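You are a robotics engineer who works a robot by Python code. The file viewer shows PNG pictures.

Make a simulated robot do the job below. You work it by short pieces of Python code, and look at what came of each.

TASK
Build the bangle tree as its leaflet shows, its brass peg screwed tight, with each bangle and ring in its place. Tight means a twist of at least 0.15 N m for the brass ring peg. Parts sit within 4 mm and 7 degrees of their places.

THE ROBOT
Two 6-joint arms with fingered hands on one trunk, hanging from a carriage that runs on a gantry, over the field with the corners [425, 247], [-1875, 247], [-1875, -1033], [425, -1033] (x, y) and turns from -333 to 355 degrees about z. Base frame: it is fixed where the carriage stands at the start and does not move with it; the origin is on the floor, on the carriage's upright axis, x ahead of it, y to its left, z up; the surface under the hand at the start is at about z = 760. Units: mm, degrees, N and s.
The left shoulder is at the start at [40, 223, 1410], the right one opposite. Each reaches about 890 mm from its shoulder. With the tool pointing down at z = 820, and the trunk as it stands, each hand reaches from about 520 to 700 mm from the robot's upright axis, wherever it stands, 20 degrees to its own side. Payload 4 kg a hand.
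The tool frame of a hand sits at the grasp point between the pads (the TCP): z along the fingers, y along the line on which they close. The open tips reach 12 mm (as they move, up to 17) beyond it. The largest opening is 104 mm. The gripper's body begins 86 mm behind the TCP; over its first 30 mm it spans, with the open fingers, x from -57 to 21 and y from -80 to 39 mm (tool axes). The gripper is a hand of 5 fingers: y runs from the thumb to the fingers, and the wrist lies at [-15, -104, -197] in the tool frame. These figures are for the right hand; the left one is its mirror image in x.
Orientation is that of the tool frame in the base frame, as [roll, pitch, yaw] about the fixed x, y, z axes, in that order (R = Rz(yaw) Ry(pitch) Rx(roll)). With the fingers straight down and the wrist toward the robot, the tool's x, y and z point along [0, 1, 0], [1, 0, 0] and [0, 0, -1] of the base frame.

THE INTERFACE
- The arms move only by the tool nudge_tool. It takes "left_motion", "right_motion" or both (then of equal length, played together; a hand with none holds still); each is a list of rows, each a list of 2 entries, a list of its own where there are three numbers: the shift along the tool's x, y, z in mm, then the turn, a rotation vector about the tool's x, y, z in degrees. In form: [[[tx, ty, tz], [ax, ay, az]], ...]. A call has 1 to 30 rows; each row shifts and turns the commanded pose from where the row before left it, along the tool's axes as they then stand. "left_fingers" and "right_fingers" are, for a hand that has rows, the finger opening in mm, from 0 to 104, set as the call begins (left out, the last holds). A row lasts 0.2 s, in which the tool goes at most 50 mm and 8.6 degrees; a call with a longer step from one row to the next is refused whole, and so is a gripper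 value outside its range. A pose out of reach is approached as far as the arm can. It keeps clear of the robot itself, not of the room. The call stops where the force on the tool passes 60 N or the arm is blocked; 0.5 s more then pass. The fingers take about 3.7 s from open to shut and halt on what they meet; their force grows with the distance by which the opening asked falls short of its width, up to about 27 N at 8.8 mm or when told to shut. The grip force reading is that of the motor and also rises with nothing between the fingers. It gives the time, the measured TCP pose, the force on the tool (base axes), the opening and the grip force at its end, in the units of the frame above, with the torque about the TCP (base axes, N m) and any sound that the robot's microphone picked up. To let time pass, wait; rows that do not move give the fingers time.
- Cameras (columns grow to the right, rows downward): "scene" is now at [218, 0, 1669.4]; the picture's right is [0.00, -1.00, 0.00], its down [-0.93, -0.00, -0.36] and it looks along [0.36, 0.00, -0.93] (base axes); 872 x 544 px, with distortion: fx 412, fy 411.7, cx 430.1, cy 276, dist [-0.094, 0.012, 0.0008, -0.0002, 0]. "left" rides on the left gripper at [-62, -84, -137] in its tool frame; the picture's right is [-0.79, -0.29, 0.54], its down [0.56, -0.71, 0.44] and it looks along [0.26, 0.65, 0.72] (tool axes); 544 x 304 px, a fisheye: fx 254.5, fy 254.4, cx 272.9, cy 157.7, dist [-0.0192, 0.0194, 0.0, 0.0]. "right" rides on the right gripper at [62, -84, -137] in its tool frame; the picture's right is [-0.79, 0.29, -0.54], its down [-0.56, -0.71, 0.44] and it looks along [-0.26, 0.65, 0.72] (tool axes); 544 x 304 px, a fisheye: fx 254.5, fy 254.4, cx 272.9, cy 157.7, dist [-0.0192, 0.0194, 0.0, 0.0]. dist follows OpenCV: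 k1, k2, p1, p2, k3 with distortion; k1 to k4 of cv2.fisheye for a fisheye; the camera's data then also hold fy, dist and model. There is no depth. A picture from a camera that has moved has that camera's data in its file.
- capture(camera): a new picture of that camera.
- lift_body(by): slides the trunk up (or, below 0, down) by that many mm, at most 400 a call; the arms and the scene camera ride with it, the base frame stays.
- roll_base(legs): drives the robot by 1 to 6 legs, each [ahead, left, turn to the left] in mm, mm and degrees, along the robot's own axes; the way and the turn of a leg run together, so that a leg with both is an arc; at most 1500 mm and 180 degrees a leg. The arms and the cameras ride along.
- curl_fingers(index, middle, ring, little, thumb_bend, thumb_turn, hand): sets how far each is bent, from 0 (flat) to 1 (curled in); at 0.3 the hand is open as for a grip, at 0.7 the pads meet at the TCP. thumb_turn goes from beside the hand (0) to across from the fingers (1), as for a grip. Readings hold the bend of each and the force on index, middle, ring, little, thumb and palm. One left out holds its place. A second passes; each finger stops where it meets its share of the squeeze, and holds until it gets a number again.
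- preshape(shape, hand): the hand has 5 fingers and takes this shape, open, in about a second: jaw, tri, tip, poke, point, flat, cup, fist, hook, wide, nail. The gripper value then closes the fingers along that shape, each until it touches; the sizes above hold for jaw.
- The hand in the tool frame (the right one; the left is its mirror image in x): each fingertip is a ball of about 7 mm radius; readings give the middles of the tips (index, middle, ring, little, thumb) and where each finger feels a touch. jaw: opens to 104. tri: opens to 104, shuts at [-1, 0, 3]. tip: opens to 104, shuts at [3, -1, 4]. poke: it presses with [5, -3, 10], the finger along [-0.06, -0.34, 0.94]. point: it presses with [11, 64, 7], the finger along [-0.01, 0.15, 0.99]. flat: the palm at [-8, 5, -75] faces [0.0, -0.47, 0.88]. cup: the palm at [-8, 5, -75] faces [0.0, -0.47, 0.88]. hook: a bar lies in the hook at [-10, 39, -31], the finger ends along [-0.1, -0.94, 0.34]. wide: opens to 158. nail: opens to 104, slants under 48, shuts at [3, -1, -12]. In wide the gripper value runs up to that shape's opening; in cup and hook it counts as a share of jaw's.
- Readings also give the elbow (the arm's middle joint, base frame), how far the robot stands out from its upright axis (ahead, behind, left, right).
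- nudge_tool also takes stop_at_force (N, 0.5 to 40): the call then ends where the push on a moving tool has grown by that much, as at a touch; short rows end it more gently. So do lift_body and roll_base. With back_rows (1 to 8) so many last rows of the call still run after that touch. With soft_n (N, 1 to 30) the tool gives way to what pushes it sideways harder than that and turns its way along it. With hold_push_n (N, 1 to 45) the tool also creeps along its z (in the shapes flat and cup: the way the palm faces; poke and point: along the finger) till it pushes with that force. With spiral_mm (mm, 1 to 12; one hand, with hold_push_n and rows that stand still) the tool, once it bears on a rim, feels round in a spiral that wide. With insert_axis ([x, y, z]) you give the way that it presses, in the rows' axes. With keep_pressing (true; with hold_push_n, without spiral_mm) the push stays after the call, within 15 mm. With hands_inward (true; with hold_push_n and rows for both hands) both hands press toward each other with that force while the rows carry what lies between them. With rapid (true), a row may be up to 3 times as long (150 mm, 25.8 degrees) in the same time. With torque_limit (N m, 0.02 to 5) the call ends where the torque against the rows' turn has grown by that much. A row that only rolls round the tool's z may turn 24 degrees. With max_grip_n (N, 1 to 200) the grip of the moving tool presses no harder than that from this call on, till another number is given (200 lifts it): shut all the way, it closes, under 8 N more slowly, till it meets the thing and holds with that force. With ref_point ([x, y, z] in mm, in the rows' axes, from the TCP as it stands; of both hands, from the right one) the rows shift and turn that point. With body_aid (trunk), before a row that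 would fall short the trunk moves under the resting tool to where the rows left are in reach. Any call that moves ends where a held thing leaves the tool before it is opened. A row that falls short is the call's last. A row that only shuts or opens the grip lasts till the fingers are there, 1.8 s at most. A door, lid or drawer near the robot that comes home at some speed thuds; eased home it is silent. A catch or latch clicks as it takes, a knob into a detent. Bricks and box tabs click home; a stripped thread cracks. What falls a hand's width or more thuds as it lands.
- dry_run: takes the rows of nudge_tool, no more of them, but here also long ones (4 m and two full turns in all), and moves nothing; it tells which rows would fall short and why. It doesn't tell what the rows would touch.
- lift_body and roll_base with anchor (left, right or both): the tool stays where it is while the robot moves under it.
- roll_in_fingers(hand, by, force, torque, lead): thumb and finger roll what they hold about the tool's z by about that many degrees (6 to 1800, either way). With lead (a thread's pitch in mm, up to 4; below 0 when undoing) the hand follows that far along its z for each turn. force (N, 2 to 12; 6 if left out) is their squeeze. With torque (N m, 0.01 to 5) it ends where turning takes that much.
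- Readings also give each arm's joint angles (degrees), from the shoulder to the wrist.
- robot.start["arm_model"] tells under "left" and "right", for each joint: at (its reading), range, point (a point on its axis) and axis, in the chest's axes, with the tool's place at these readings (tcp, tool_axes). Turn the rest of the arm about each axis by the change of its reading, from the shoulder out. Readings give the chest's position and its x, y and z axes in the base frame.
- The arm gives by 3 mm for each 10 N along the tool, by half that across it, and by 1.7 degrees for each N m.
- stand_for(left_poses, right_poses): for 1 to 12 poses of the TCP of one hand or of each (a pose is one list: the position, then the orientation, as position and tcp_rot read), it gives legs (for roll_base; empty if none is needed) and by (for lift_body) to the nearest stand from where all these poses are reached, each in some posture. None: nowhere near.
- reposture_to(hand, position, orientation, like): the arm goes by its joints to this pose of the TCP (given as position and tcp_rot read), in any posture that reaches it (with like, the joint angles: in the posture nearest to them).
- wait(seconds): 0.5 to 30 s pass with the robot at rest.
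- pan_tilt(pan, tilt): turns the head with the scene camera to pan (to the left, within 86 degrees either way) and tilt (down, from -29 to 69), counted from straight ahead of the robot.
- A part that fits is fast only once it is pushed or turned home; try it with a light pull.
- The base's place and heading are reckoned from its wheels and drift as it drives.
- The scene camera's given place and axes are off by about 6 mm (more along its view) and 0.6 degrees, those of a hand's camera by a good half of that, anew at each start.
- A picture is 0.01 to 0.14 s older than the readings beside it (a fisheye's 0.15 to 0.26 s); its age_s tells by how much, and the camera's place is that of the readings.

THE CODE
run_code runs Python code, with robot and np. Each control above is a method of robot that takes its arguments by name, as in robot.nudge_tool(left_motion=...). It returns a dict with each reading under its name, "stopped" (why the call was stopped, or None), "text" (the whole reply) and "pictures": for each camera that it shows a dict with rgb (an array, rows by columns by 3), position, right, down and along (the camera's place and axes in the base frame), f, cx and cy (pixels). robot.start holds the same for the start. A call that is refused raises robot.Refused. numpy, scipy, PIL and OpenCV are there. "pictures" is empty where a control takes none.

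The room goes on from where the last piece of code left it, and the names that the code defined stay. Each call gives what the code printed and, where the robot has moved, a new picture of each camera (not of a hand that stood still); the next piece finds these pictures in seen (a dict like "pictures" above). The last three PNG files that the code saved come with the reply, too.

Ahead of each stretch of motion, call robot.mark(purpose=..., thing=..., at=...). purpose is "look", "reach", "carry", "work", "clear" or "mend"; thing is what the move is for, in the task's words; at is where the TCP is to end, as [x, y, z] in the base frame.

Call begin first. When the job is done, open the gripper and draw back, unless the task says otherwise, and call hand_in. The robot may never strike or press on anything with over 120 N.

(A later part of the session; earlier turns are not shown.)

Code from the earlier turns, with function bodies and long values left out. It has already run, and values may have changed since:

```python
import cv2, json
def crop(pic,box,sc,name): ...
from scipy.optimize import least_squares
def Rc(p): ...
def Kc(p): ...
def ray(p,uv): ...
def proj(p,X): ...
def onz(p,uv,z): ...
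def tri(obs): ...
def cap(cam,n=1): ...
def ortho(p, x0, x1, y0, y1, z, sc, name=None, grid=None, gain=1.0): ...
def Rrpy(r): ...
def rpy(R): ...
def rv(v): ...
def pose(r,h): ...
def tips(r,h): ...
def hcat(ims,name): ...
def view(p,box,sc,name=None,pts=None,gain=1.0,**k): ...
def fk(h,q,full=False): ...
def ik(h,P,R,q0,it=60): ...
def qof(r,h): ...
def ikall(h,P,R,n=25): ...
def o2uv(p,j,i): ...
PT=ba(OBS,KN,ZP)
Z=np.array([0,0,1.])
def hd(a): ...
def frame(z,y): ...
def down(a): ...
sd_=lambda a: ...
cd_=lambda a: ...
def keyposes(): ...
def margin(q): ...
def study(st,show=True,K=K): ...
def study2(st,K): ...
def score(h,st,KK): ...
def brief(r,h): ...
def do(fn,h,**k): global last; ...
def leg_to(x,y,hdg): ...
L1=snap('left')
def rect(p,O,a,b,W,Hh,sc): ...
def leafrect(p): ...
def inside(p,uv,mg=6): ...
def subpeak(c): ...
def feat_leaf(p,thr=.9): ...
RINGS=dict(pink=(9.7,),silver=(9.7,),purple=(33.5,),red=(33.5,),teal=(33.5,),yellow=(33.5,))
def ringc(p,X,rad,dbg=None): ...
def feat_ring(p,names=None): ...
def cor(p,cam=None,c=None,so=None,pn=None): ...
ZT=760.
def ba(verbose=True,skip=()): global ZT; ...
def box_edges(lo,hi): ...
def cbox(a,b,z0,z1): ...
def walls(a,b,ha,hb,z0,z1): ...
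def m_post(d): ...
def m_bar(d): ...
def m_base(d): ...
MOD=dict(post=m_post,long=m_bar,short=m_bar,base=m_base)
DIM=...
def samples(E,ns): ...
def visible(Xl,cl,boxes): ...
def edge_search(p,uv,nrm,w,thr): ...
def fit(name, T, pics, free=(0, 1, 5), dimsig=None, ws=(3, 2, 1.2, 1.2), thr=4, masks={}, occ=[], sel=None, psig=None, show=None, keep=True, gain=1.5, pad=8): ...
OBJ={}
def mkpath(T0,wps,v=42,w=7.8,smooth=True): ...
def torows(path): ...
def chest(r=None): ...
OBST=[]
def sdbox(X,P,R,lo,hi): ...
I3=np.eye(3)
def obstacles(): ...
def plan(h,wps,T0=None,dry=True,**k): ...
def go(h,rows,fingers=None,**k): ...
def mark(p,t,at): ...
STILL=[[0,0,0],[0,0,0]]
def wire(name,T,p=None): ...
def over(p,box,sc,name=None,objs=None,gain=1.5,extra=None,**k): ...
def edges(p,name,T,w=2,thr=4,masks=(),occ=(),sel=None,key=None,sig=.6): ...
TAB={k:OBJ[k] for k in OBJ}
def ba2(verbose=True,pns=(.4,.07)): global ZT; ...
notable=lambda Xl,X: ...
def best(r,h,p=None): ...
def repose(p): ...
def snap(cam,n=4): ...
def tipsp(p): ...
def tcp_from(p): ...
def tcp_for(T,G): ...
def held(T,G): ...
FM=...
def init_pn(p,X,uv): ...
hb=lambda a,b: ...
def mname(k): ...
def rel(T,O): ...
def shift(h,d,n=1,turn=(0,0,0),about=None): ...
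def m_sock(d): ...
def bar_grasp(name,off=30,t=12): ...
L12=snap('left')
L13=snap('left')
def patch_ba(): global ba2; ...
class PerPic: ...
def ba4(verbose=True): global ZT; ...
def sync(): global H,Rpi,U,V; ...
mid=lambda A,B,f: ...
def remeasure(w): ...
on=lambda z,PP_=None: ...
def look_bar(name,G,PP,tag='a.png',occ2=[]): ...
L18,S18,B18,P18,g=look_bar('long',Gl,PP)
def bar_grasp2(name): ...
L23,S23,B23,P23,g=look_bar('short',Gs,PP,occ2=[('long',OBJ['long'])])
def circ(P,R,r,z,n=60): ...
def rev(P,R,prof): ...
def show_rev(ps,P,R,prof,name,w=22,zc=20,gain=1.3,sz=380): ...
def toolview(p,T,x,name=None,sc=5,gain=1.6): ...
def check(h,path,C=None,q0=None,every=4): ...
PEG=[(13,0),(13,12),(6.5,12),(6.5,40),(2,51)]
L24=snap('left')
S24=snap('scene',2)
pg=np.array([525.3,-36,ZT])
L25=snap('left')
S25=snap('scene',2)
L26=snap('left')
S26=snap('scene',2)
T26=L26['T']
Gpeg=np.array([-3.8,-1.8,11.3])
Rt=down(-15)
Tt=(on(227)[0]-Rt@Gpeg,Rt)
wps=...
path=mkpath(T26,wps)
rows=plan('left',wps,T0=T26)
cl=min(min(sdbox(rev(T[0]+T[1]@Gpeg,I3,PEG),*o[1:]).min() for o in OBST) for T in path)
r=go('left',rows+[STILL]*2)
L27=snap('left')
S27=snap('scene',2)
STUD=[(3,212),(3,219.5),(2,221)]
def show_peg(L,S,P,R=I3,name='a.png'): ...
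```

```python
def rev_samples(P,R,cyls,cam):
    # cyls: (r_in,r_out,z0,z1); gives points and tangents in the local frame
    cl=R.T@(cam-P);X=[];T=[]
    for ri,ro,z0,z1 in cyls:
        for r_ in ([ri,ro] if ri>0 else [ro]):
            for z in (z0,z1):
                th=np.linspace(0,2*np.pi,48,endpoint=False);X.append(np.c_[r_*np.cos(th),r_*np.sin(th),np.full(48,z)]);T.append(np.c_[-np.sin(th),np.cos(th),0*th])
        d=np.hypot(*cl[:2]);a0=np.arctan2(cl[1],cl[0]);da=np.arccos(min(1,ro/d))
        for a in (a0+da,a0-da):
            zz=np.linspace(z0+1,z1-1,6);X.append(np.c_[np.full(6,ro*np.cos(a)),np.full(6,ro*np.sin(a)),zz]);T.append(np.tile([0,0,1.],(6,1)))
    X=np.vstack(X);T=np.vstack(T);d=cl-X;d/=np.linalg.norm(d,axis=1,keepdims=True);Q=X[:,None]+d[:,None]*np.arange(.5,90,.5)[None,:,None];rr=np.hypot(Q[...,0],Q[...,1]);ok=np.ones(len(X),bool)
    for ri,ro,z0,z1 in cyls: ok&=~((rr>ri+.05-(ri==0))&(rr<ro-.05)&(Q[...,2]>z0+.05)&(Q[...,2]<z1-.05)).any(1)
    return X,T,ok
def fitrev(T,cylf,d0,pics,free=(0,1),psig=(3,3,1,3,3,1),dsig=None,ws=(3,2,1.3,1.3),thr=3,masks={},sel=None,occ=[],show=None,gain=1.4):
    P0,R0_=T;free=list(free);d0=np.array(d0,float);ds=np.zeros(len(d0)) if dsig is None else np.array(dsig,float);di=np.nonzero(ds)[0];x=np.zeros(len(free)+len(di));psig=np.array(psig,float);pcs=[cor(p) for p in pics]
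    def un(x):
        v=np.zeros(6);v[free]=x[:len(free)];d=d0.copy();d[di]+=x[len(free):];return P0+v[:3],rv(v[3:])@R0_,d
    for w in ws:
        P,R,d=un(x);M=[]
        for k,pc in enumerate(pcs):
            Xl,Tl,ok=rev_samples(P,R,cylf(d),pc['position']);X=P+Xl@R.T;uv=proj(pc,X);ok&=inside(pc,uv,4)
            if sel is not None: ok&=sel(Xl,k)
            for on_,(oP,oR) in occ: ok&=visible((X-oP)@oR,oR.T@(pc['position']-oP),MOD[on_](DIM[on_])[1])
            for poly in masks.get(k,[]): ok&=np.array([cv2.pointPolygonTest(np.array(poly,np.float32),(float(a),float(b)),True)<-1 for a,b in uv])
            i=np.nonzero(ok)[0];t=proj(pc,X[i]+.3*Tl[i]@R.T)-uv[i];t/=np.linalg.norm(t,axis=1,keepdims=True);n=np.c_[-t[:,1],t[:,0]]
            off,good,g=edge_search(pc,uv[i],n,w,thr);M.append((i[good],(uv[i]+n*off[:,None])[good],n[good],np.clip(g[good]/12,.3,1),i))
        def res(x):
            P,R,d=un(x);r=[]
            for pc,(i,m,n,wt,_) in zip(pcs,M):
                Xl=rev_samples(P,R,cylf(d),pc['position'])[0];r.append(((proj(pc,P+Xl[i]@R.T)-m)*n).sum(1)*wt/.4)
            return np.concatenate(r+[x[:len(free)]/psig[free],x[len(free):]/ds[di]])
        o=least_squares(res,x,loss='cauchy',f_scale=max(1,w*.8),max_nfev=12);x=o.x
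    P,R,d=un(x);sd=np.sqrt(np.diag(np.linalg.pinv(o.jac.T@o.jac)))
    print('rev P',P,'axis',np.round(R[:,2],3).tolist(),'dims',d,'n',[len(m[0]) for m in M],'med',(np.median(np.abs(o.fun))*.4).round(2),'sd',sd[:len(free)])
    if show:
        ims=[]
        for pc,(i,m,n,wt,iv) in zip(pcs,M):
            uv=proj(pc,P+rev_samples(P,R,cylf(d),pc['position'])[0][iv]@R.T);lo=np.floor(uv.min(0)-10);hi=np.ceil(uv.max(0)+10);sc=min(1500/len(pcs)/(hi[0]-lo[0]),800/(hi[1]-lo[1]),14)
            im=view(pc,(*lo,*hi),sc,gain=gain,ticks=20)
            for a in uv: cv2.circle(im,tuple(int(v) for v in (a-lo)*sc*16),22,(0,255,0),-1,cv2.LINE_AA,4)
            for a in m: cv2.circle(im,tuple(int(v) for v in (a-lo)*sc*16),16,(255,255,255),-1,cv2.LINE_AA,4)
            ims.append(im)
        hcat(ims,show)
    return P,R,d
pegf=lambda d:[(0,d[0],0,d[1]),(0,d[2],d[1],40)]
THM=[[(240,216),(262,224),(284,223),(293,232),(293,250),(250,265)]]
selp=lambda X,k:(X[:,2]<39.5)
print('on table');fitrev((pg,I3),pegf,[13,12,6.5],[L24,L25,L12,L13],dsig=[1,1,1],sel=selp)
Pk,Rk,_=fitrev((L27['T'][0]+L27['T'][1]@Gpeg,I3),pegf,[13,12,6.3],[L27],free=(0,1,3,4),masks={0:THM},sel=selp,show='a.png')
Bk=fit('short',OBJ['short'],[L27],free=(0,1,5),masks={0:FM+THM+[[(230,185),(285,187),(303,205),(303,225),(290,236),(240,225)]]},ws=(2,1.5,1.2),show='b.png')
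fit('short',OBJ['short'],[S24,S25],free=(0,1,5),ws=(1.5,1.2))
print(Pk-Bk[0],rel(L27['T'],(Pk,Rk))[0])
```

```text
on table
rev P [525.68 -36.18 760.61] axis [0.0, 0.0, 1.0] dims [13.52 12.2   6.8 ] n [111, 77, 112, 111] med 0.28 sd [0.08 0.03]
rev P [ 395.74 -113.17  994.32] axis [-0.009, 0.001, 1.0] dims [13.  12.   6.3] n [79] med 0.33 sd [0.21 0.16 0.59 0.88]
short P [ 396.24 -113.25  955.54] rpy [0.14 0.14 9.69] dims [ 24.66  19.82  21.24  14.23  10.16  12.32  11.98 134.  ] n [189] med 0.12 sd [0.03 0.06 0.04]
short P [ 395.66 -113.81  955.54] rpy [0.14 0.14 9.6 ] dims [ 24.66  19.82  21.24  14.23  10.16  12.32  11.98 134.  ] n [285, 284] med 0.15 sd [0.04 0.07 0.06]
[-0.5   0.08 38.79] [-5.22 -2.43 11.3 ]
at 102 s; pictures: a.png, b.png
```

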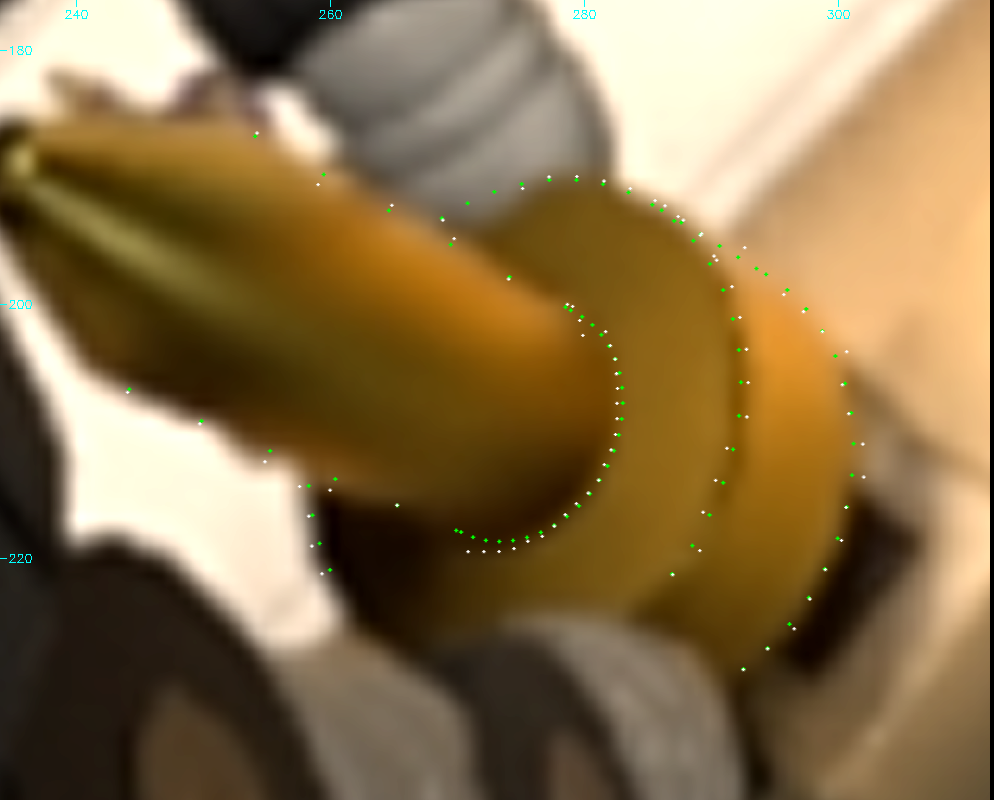

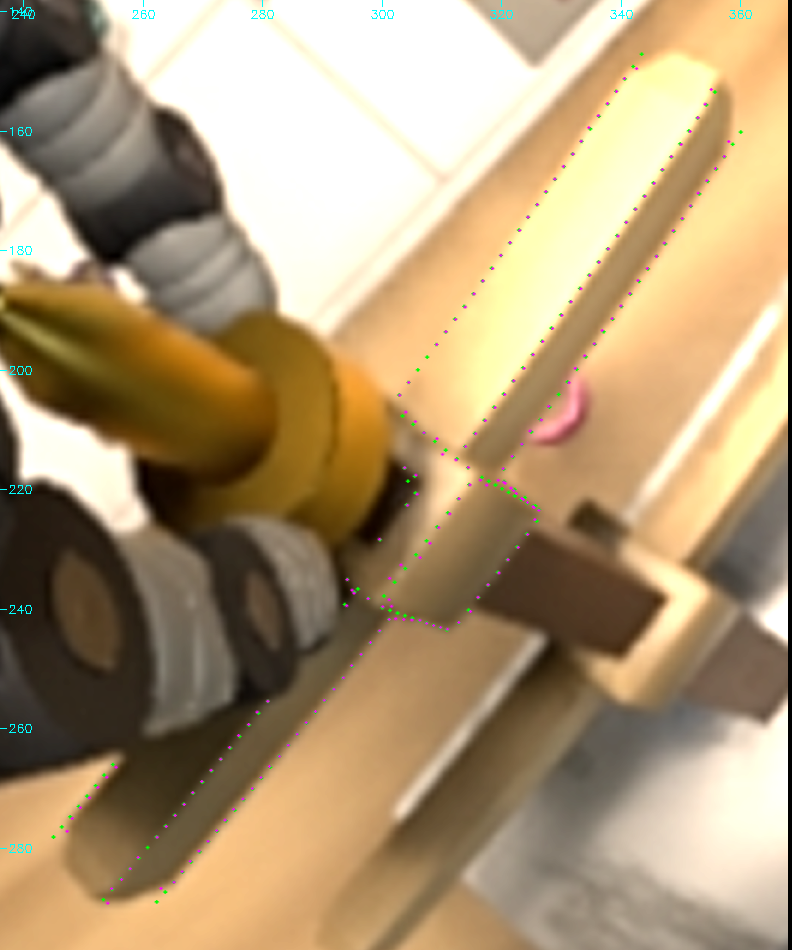

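```python
PD=[13.4,12.2,6.7]
def look_peg(G=Gpeg):
    L=snap('left');S=snap('scene',2)
    Pk,Rk,_=fitrev((L['T'][0]+L['T'][1]@G,I3),pegf,PD,[L],free=(0,1,3,4),masks={0:THM},sel=selp)
    Bk=fit('short',OBJ['short'],[L],free=(0,1,5),masks={0:FM+THM+[[(230,185),(285,187),(304,205),(304,225),(290,237),(240,225)]]},ws=(3,2,1.5,1.2))
    print('peg-hub',Pk-Bk[0]-Z*21.3,'in tool',rel(L['T'],(Pk,Rk))[0],'tcp',L['T'][0]);show_peg(L,S,Pk,Rk);return L,S,Pk,Bk
PEG=[(13.4,0),(13.4,12.2),(6.7,12.2),(6.7,40),(2,51)]
mark('carry','brass peg',Tt[0]-Z*8)
r=go('left',shift('left',np.array([.4,0,-6.2]),3)+[STILL]*2,stop_at_force=2)
L28,S28,Pk,Bk=look_peg()
```

```text
t 103.6 stop: None | P [400.1, -110.0, 1000.2] rot [179.9, -0.1, 74.9] F [0.3, 0.5, -0.2] M [0.0, 0.03, 0.0] open 22.4 gf 12.5 ff [10.7, 0.1, 0.0, 0.0, 10.7, 0.0] q [5.6, -11.0, 0.0, 127.4, -7.6, -95.7, -9.0] chest [-86.9, -240.6, 1350.4]
   extra {'left_mean force': [0.29, 0.03, -0.84], 'left_touch': [[-5.4, 11.2, 3.5], None, None, None, [-1.8, -14.8, 2.7]], 'right_mean force': [0.24, 0.08, 0.17], "left joints allow a turn about the tool's z of": [80.0, 0.0]}
rev P [ 395.88 -112.83  988.68] axis [0.002, -0.014, 1.0] dims [13.4 12.2  6.7] n [81] med 0.26 sd [0.23 0.13 0.42 0.88]
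short P [ 394.97 -113.43  955.54] rpy [0.14 0.14 9.66] dims [ 24.66  19.82  21.24  14.23  10.16  12.32  11.98 134.  ] n [176] med 0.12 sd [0.03 0.09 0.04]
peg-hub [ 0.91  0.6  11.84] in tool [-4.73 -2.44 11.3 ] tcp [ 399.46 -108.92  999.99]
at 104 s; pictures: scene, left, a.png
```

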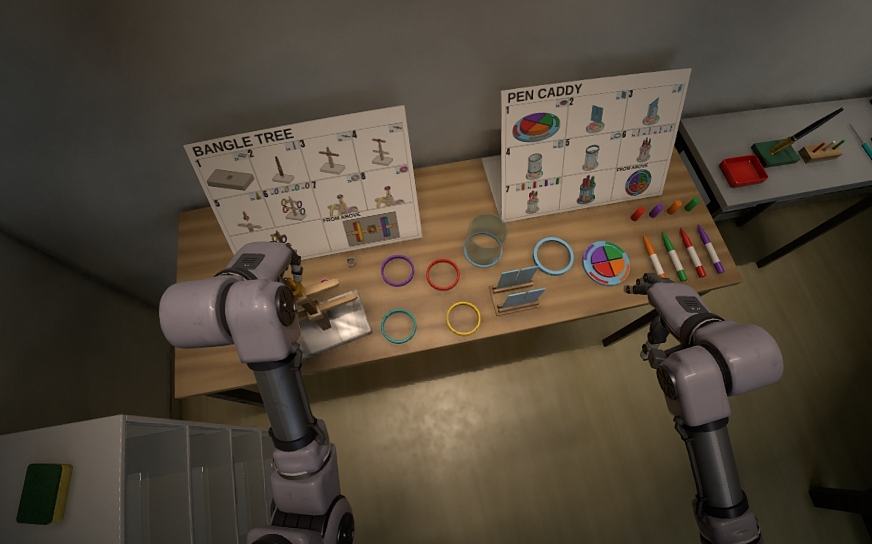

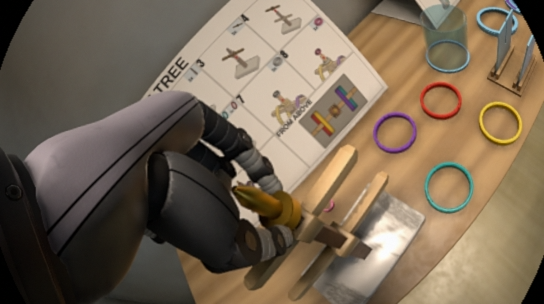

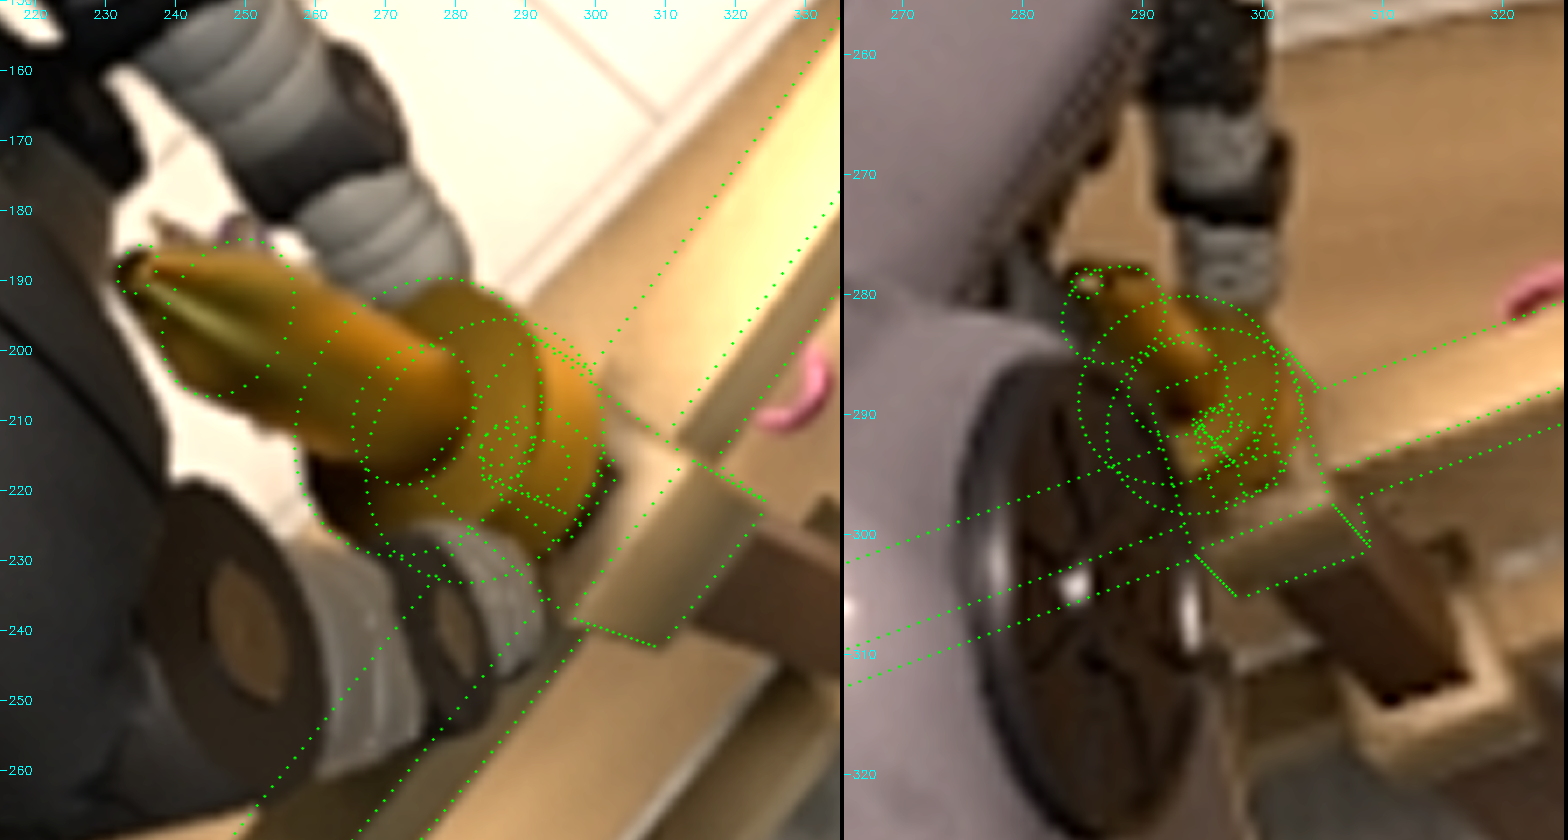

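```python
r=go('left',shift('left',np.array([-.5,-.3,-1]),1)+shift('left',-12*Z,12),stop_at_force=3)
L29,S29,Pk,Bk=look_peg();print(r['left_fingertips'])
```

```text
t 104.9 stop: stopped in row 4 (left hand): the force on the tool changed by as much as was asked; the commanded pose now lies on the row's line, as far along as the tool got | P [399.0, -110.0, 999.3] rot [179.9, -0.1, 74.9] F [-0.2, 0.0, 1.5] M [-0.01, -0.01, -0.03] open 22.5 gf 12.6 ff [11.4, 0.0, 0.0, 0.1, 11.4, 0.1] q [5.5, -10.8, 0.0, 127.5, -7.5, -95.7, -8.9] chest [-86.8, -240.6, 1350.3]
   extra {'left_touch': [[-5.0, 11.3, 3.2], None, None, None, [-3.0, -14.7, 3.0]], "left joints allow a turn about the tool's z of": [80.0, 0.0], 'stopped in row 4 (left hand)': "the force on the tool changed by as much as was asked; the commanded pose now lies on the row's line, as far along as the tool got"}
rev P [ 395.89 -112.55  988.18] axis [-0.008, 0.003, 1.0] dims [13.4 12.2  6.7] n [82] med 0.23 sd [0.21 0.13 0.46 0.83]
short P [ 394.69 -113.46  955.54] rpy [0.14 0.14 9.69] dims [ 24.66  19.82  21.24  14.23  10.16  12.32  11.98 134.  ] n [175] med 0.13 sd [0.03 0.09 0.04]
peg-hub [ 1.19  0.91 11.34] in tool [-4.77 -1.92 11.3 ] tcp [ 398.97 -108.46  999.48]
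[[-8.3, 15.7, 4.5], [10.1, -3.1, -58.9], [27.2, -4.7, -65.2], [42.9, -8.3, -70.9], [0.6, -19.2, 2.2]]
at 105 s; pictures: scene, a.png
```

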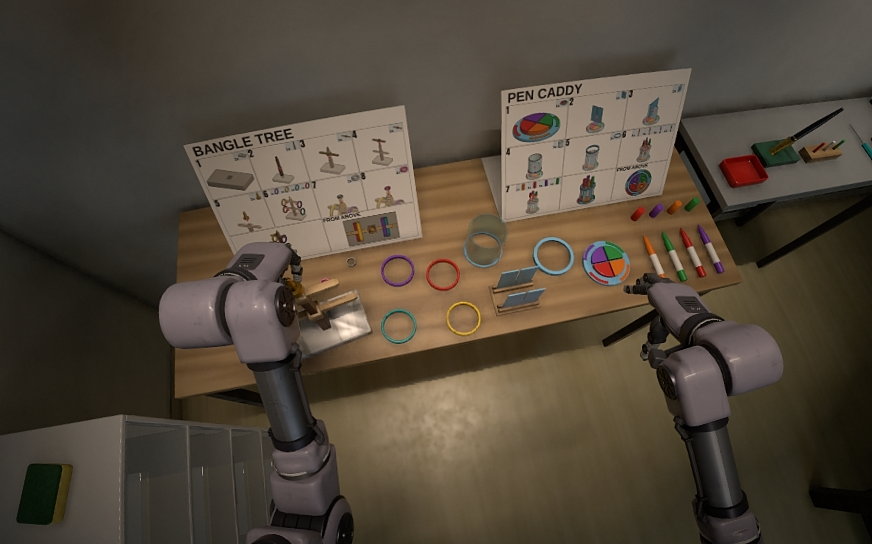

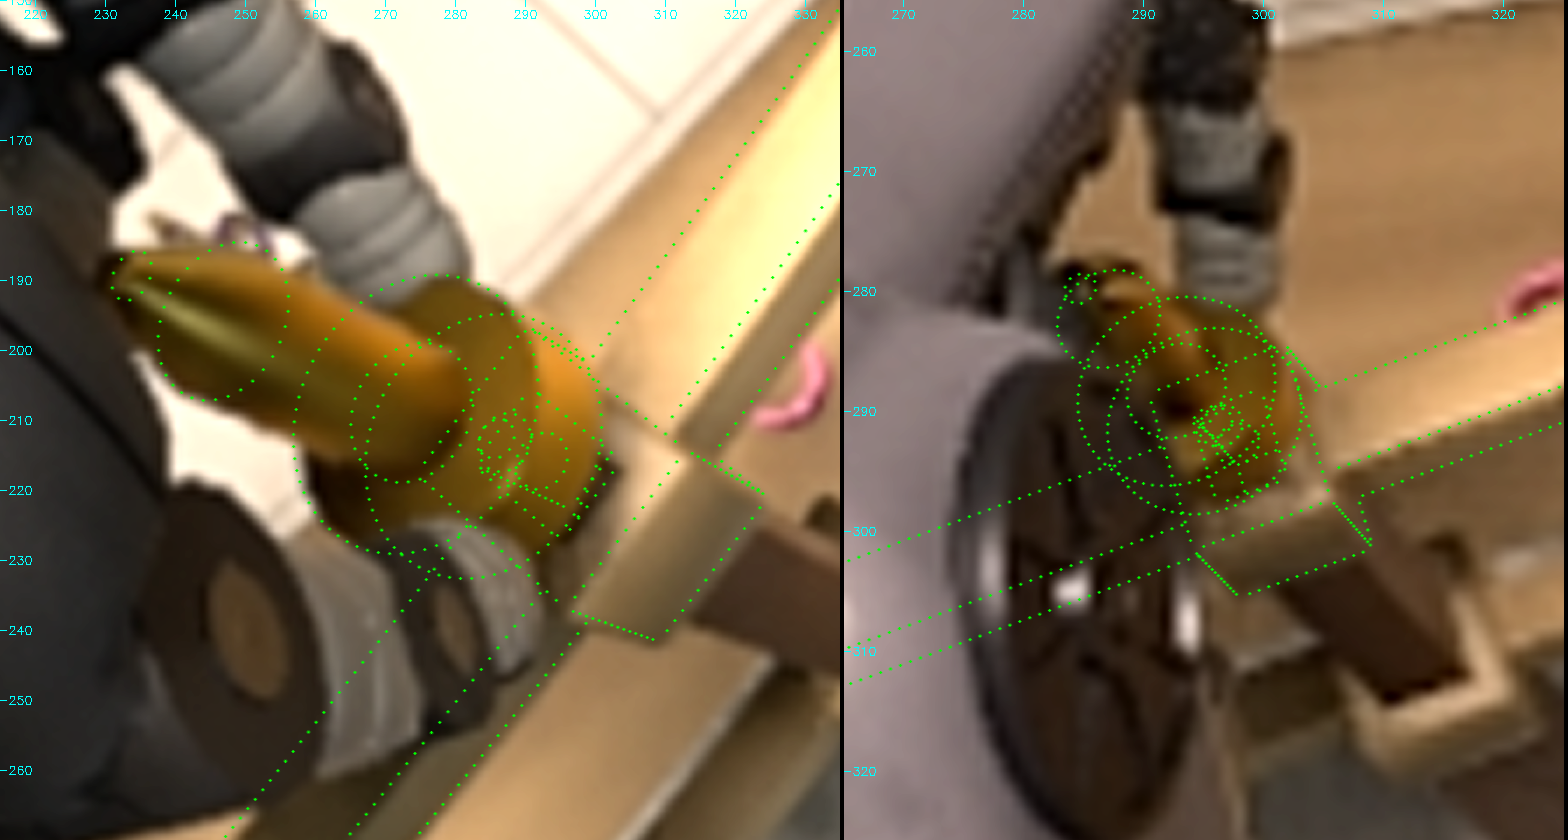

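```python
def refine_pose(p,objs=(),sig=(.6,.1),masks=()):
    ob=[o for o in feat_leaf(p)+feat_ring(p,[n for n in RINGS if n not in GONE]) if o[1] in PT]
    for w in (2,1.3):
        em=[]
        for n,T,oc in objs:
            for e in edges(p,n,T,w,masks=masks,occ=oc,sel=lambda Xl,X:X[:,2]>ZT+1.5): em.append((T[0]+samples(MOD[n](DIM[n])[0],e['ns'])[0][e['i']]@T[1].T,e))
        def res(x):
            pc=cor(p,pn=x);r=[x/([sig[0]]*3+[sig[1]]*3)]
            if ob: r.append(((proj(pc,np.array([PT[o[1]] for o in ob]))-np.array([o[2] for o in ob]))/.2).ravel())
            for X,e in em: r.append(((proj(pc,X)-e['uv'])*e['n']).sum(1)*e['w'])
            return np.concatenate(r)
        o=least_squares(res,p.get('pn',np.zeros(6)),loss='soft_l1',f_scale=2);p['pn']=o.x
    print('refined',p['cam'],len(ob),o.x,np.median(np.abs(o.fun)).round(2),tcp_from(p)[0] if p['cam']!='scene' else '')
GONE=set()
for p in (L18,L23,L24,L25,L26,L27,L28,L29): refine_pose(p,[('base',OBJ['base'],[('post',OBJ['post']),('long',OBJ['long']),('short',OBJ['short'])])],masks=FM);print('    ',p['T'][0])
P18=fit('post',OBJ['post'],[L18],free=(0,1,2),psig=[1,1,1,1,1,1],sel=lambda X,k:X[:,2]>150,ws=(3,2,1.3))
Pl=fit('post',TAB['post'],[L1],free=(0,1),sel=lambda X,k:X[:,2]>150,ws=(2,1.3))
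prof=[(3,212),(3,216),(3,220),(3,222)]
hcat([over(L18,(200,30,260,90),11,None,dict(post=P18),extra=rev(*P18,prof)),over(L1,(390,240,420,270),22,None,dict(post=Pl),extra=rev(*Pl,prof),gain=1.1)],'a.png')
```

```text
refined left 19 [ 0.4  -0.78  0.76  0.01  0.04  0.09] 0.44 [391.45 -83.96 879.35]
     [390.42 -83.38 879.62]
refined left 32 [-0.37  0.16  0.37 -0.01 -0.03  0.06] 0.28 [390.26 -85.91 970.04]
     [390.03 -86.49 970.2 ]
refined left 23 [-0.18 -0.37 -0.18  0.03  0.01  0.01] 0.48 [526.77 -34.86 849.07]
     [526.77 -34.54 848.67]
refined left 14 [-0.43 -0.4  -0.62  0.08  0.01 -0.  ] 0.45 [528.68 -34.57 774.38]
     [528.75 -34.32 773.49]
refined left 14 [-0.43 -0.03 -0.51  0.01 -0.04  0.05] 0.46 [530.03 -34.96 772.46]
     [529.85 -35.22 771.76]
refined left 26 [0.16 0.23 0.32 0.01 0.11 0.11] 0.27 [ 399.33 -108.88 1005.08]
     [ 399.41 -108.77 1005.63]
refined left 26 [-0.27 -0.15  1.09  0.01  0.03  0.1 ] 0.3 [ 400.43 -108.78  999.41]
     [ 399.46 -108.92  999.99]
refined left 25 [-0.19 -0.22  1.41  0.03  0.04  0.09] 0.36 [ 400.19 -108.49  998.66]
     [ 398.97 -108.46  999.48]
post P [ 396.22 -114.07  765.38] rpy [ 0.14  0.14 10.02] dims [ 24.82  17.73  19.11  13.58  13.82   9.66  99.58 189.88 212.04] n [89] med 0.19 sd [0.22 0.05 0.13]
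post P [323.96  19.03 772.67] rpy [ 9.61 90.    7.3 ] dims [ 24.82  17.73  19.11  13.58  13.82   9.66  99.58 189.88 212.04] n [96] med 0.07 sd [0.24 0.05]
at 105 s; pictures: a.png
```

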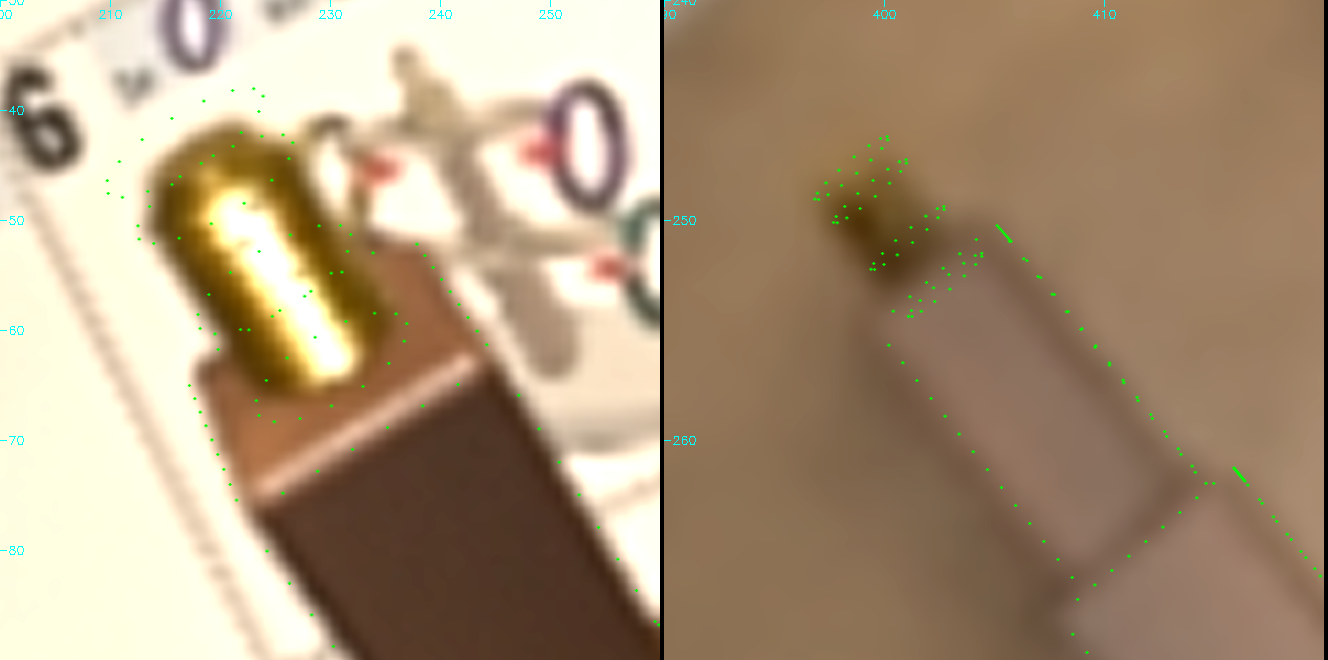

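```python
PM=FM+THM+[[(230,185),(285,187),(304,205),(304,225),(290,237),(240,225)]]
for L in (L27,L28,L29):
    T=tcp_from(L)
    Pk,Rk,_=fitrev((T[0]+T[1]@np.array([-4.4,-1.8,12.1]),I3),pegf,PD,[L],free=(0,1,3,4),masks={0:THM},sel=selp)
    Bk=fit('short',OBJ['short'],[L],free=(0,1,5),masks={0:PM},ws=(3,2,1.5,1.2));print('   ==>',Pk-Bk[0],rel(T,(Pk,Rk))[0])
```

```text
rev P [ 395.97 -112.78  992.97] axis [0.019, 0.0, 1.0] dims [13.4 12.2  6.7] n [82] med 0.24 sd [0.22 0.12 0.4  0.83]
short P [ 395.81 -113.47  955.54] rpy [0.14 0.14 9.53] dims [ 24.66  19.82  21.24  14.23  10.16  12.32  11.98 134.  ] n [184] med 0.12 sd [0.03 0.07 0.04]
   ==> [ 0.16  0.69 37.43] [-4.66 -2.22 12.1 ]
rev P [ 397.27 -112.58  987.3 ] axis [0.008, -0.011, 1.0] dims [13.4 12.2  6.7] n [81] med 0.28 sd [0.23 0.13 0.45 0.92]
short P [ 395.63 -113.46  955.54] rpy [0.14 0.14 9.52] dims [ 24.66  19.82  21.24  14.23  10.16  12.32  11.98 134.  ] n [175] med 0.12 sd [0.03 0.09 0.04]
   ==> [ 1.64  0.88 31.77] [-4.52 -2.06 12.1 ]
rev P [ 397.57 -112.49  986.55] axis [-0.005, 0.008, 1.0] dims [13.4 12.2  6.7] n [82] med 0.25 sd [0.21 0.13 0.47 0.85]
short P [ 395.47 -113.68  955.54] rpy [0.14 0.14 9.55] dims [ 24.66  19.82  21.24  14.23  10.16  12.32  11.98 134.  ] n [172] med 0.14 sd [0.03 0.1  0.04]
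   ==> [ 2.1   1.19 31.01] [-4.57 -1.49 12.1 ]
at 105 s; pictures: none, as the robot has not moved
```

```python
TREE=lambda:[('post',OBJ['post']),('long',OBJ['long']),('short',OBJ['short'])]
def look_peg(gz=12.1):
    L=snap('left');S=snap('scene',2);refine_pose(L,[('base',OBJ['base'],TREE())],masks=FM);T=tcp_from(L)
    Pk,Rk,_=fitrev((T[0]+T[1]@np.array([-4.4,-1.8,gz]),I3),pegf,PD,[L],free=(0,1,3,4),masks={0:THM},sel=selp)
    Bk=fit('short',OBJ['short'],[L],free=(0,1,5),masks={0:PM},ws=(3,2,1.5,1.2))
    print('peg-hub',Pk-Bk[0]-Z*22.3,'in tool',rel(T,(Pk,Rk))[0],'tcp',L['T'][0]);show_peg(L,S,Pk,Rk);return L,S,Pk,Bk
r=go('left',shift('left',np.array([0,0,1.]),1)+shift('left',np.array([-1.9,-1.1,0]),2)+[STILL]*2)
L30,S30,Pk,Bk=look_peg()
```

```text
t 105.9 stop: None | P [396.2, -111.3, 998.0] rot [179.9, -0.1, 74.9] F [0.2, 0.3, -1.7] M [0.01, 0.0, -0.01] open 22.5 gf 12.2 ff [11.4, 0.0, 0.1, 0.1, 11.3, 0.0] q [5.3, -11.7, 0.0, 127.8, -8.2, -95.7, -9.5] chest [-86.8, -240.6, 1350.4]
   extra {'left_mean force': [-0.01, 0.08, -0.71], 'left_touch': [[-5.7, 12.3, 3.9], None, None, None, [-1.2, -15.5, 3.6]], 'right_mean force': [-0.02, -0.24, -0.18], "left joints allow a turn about the tool's z of": [80.0, 0.0]}
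refined left 26 [-0.25 -0.02  0.38  0.02  0.03  0.11] 0.41 [ 397.02 -110.12  998.65]
rev P [ 394.09 -114.1   986.55] axis [0.007, -0.002, 1.0] dims [13.4 12.2  6.7] n [83] med 0.22 sd [0.23 0.12 0.39 0.84]
short P [ 395.36 -113.67  955.54] rpy [0.14 0.14 9.6 ] dims [ 24.66  19.82  21.24  14.23  10.16  12.32  11.98 134.  ] n [158] med 0.13 sd [0.03 0.08 0.05]
peg-hub [-1.26 -0.43  8.71] in tool [-4.63 -1.79 12.1 ] tcp [ 396.6  -110.26  998.78]
at 106 s; pictures: scene, a.png
```

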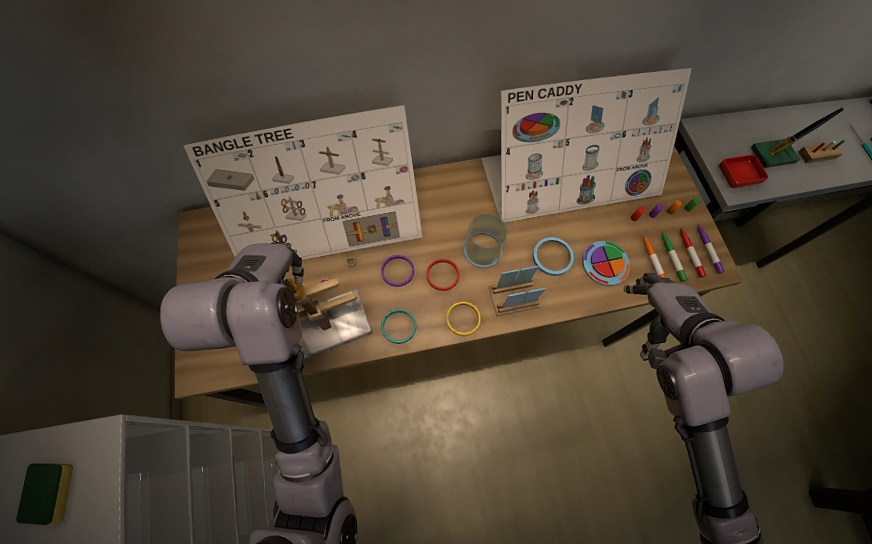

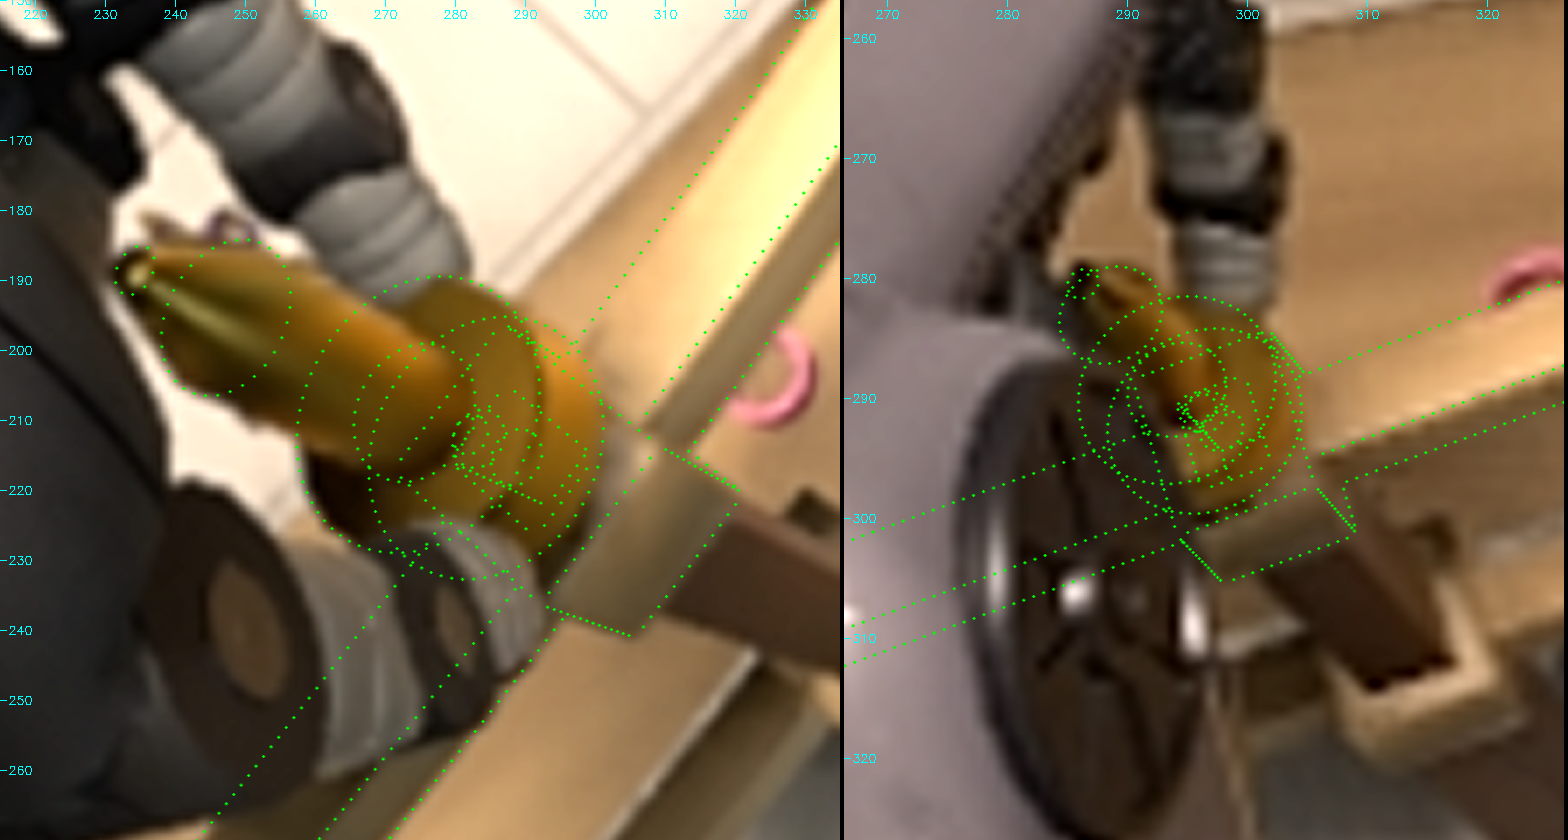

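```python
r=go('left',shift('left',np.array([.8,.25,-.3]),1)+shift('left',-11*Z,13),stop_at_force=3)
L31,S31,Pk,Bk=look_peg();print(r['left_fingertips'])
```

```text
t 108.7 stop: stopped in row 11 (left hand): the force on the tool changed by as much as was asked; the commanded pose now lies on the row's line, as far along as the tool got | P [398.8, -109.7, 992.7] rot [179.8, -0.1, 74.9] F [0.1, -0.5, 0.0] M [-0.04, -0.02, 0.02] open 22.7 gf 12.6 ff [11.5, 0.1, 0.1, 0.1, 11.7, 0.0] q [4.7, -11.2, 0.0, 127.2, -7.7, -94.6, -9.2] chest [-86.7, -240.6, 1350.3]
   extra {'left_touch': [[-4.5, 12.4, 4.1], None, None, None, [-1.2, -14.4, 1.9]], "left joints allow a turn about the tool's z of": [80.0, 0.0], 'stopped in row 11 (left hand)': "the force on the tool changed by as much as was asked; the commanded pose now lies on the row's line, as far along as the tool got"}
refined left 25 [-0.24 -0.26 -0.18  0.03  0.09  0.12] 0.33 [ 398.49 -109.22  993.53]
rev P [ 395.75 -113.1   981.42] axis [0.002, -0.0, 1.0] dims [13.4 12.2  6.7] n [81] med 0.22 sd [0.24 0.12 0.43 0.88]
short P [ 396.19 -112.8   955.54] rpy [0.14 0.14 9.99] dims [ 24.66  19.82  21.24  14.23  10.16  12.32  11.98 134.  ] n [147] med 0.11 sd [0.03 0.08 0.04]
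peg-hub [-0.44 -0.3   3.58] in tool [-4.48 -1.63 12.1 ] tcp [ 398.37 -108.99  993.22]
[[-7.5, 14.7, 4.6], [10.1, -3.1, -58.9], [27.2, -4.7, -65.2], [42.9, -8.3, -70.9], [-1.2, -20.0, 2.0]]
at 109 s; pictures: scene, left, a.png
```

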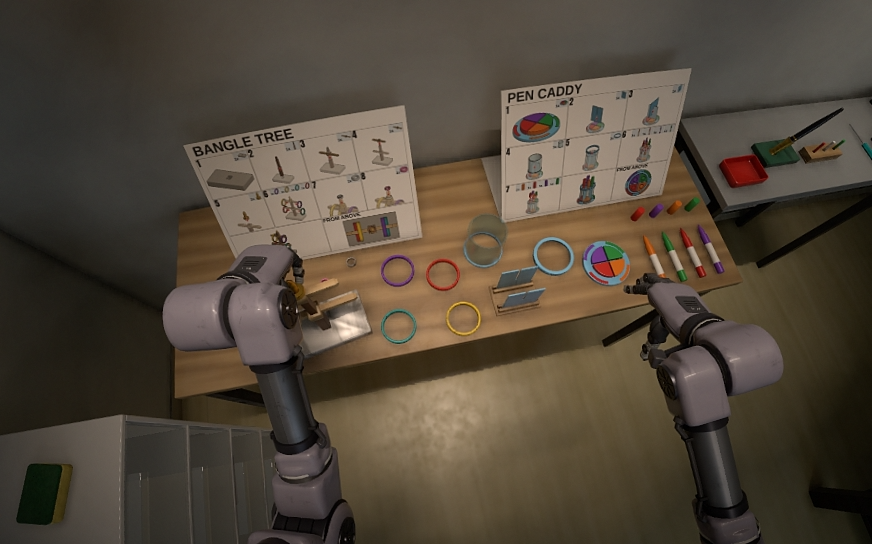

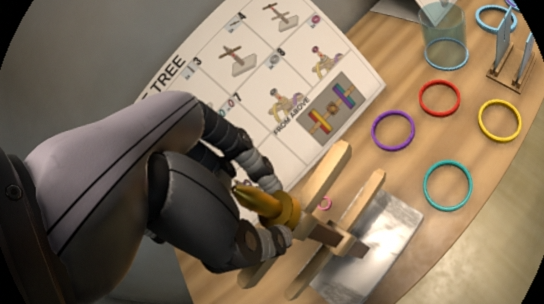

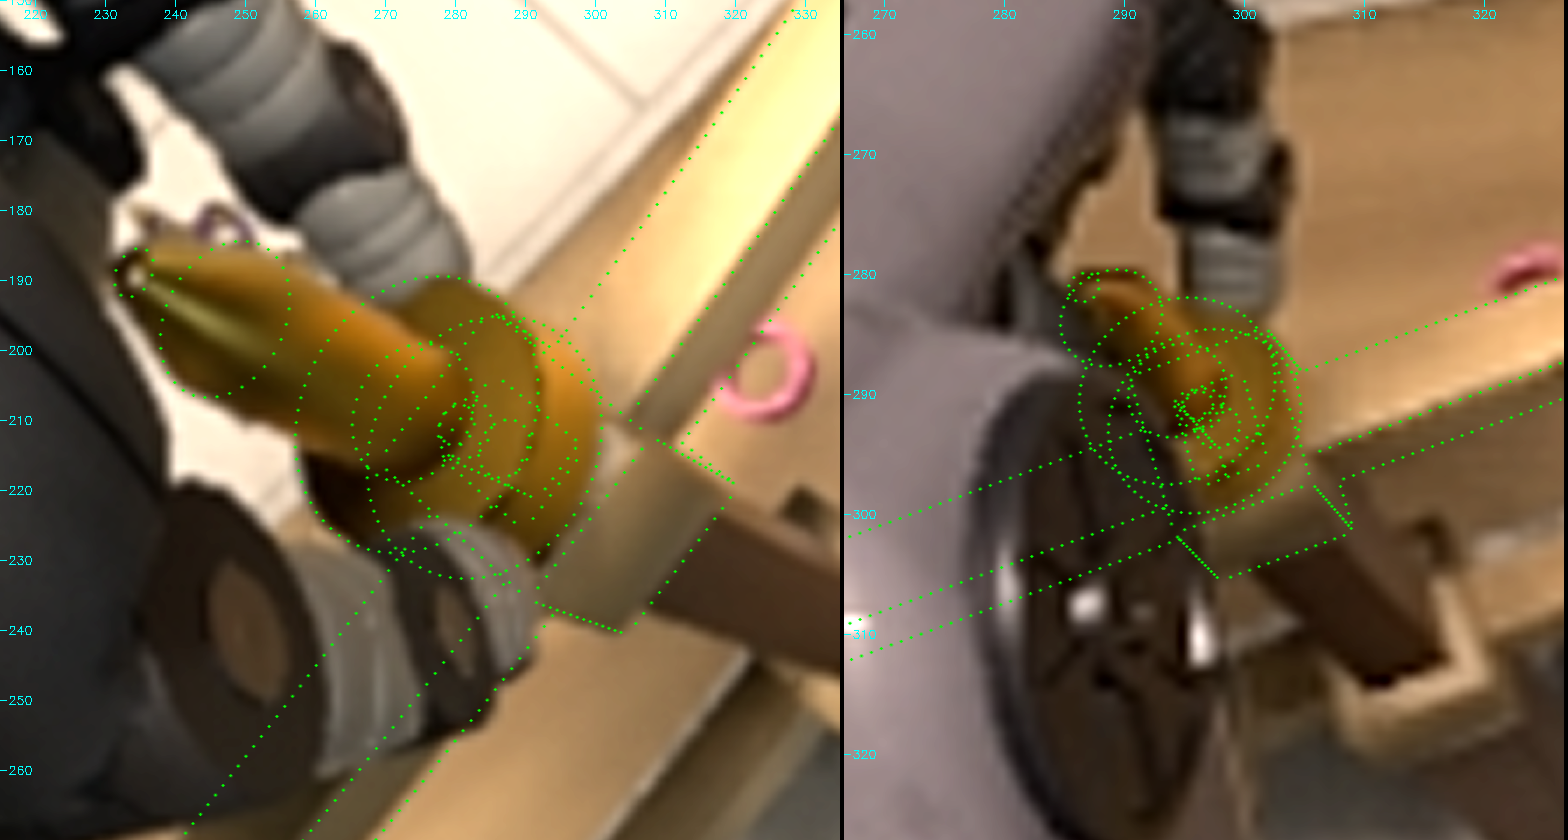

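```python
mark('work','brass peg',L31['T'][0]-Z*3)
r=do('roll_in_fingers','left',hand='left',by=1440,force=8,torque=0.2,lead=1.0)
print([l for l in r['text'].split('\n') if not l.startswith(('right','left_','chest','head','robot','stands','trunk'))])
L32,S32,Pk,Bk=look_peg();print(r['left_fingertips'])
```

```text
t 170.1 stop: None | P [396.8, -108.3, 991.4] rot [179.7, -1.4, 14.5] F [0.0, -0.2, 0.2] M [0.0, 0.01, -0.01] open 32.5 gf 0.1 ff [0.1, 0.2, 0.0, 0.0, 0.1, 0.0] q [10.3, 16.2, 0.0, 122.2, 50.1, -103.3, -39.0] chest [-86.8, -240.6, 1350.4]
   extra {'left_mean force': [-0.13, 0.03, 0.0], 'right_mean force': [0.07, -0.19, 0.04], 'fingers rolled': 360.0, 'strokes': 11}
['time_s: 170.1', 'fingers rolled: 360.0', 'strokes: 11']
refined left 7 [-0.04  0.13  0.22  0.02  0.03  0.08] 0.29 [ 396.88 -107.71  991.27]
rev P [ 393.17 -108.91  979.06] axis [-0.001, -0.031, 1.0] dims [13.4 12.2  6.7] n [51] med 0.24 sd [0.24 0.25 0.85 0.94]
short P [ 394.14 -110.37  955.54] rpy [0.14 0.14 9.61] dims [ 24.66  19.82  21.24  14.23  10.16  12.32  11.98 134.  ] n [149] med 0.17 sd [0.04 0.1  0.05]
peg-hub [-0.97  1.46  1.22] in tool [-4.17  0.18 12.11] tcp [ 396.75 -107.64  991.46]
[[-6.8, 22.0, 3.3], [10.3, -3.0, -51.7], [25.9, -5.9, -59.1], [41.3, -9.1, -64.1], [-0.2, -22.8, 2.5]]
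at 170 s; pictures: scene, left, a.png
```

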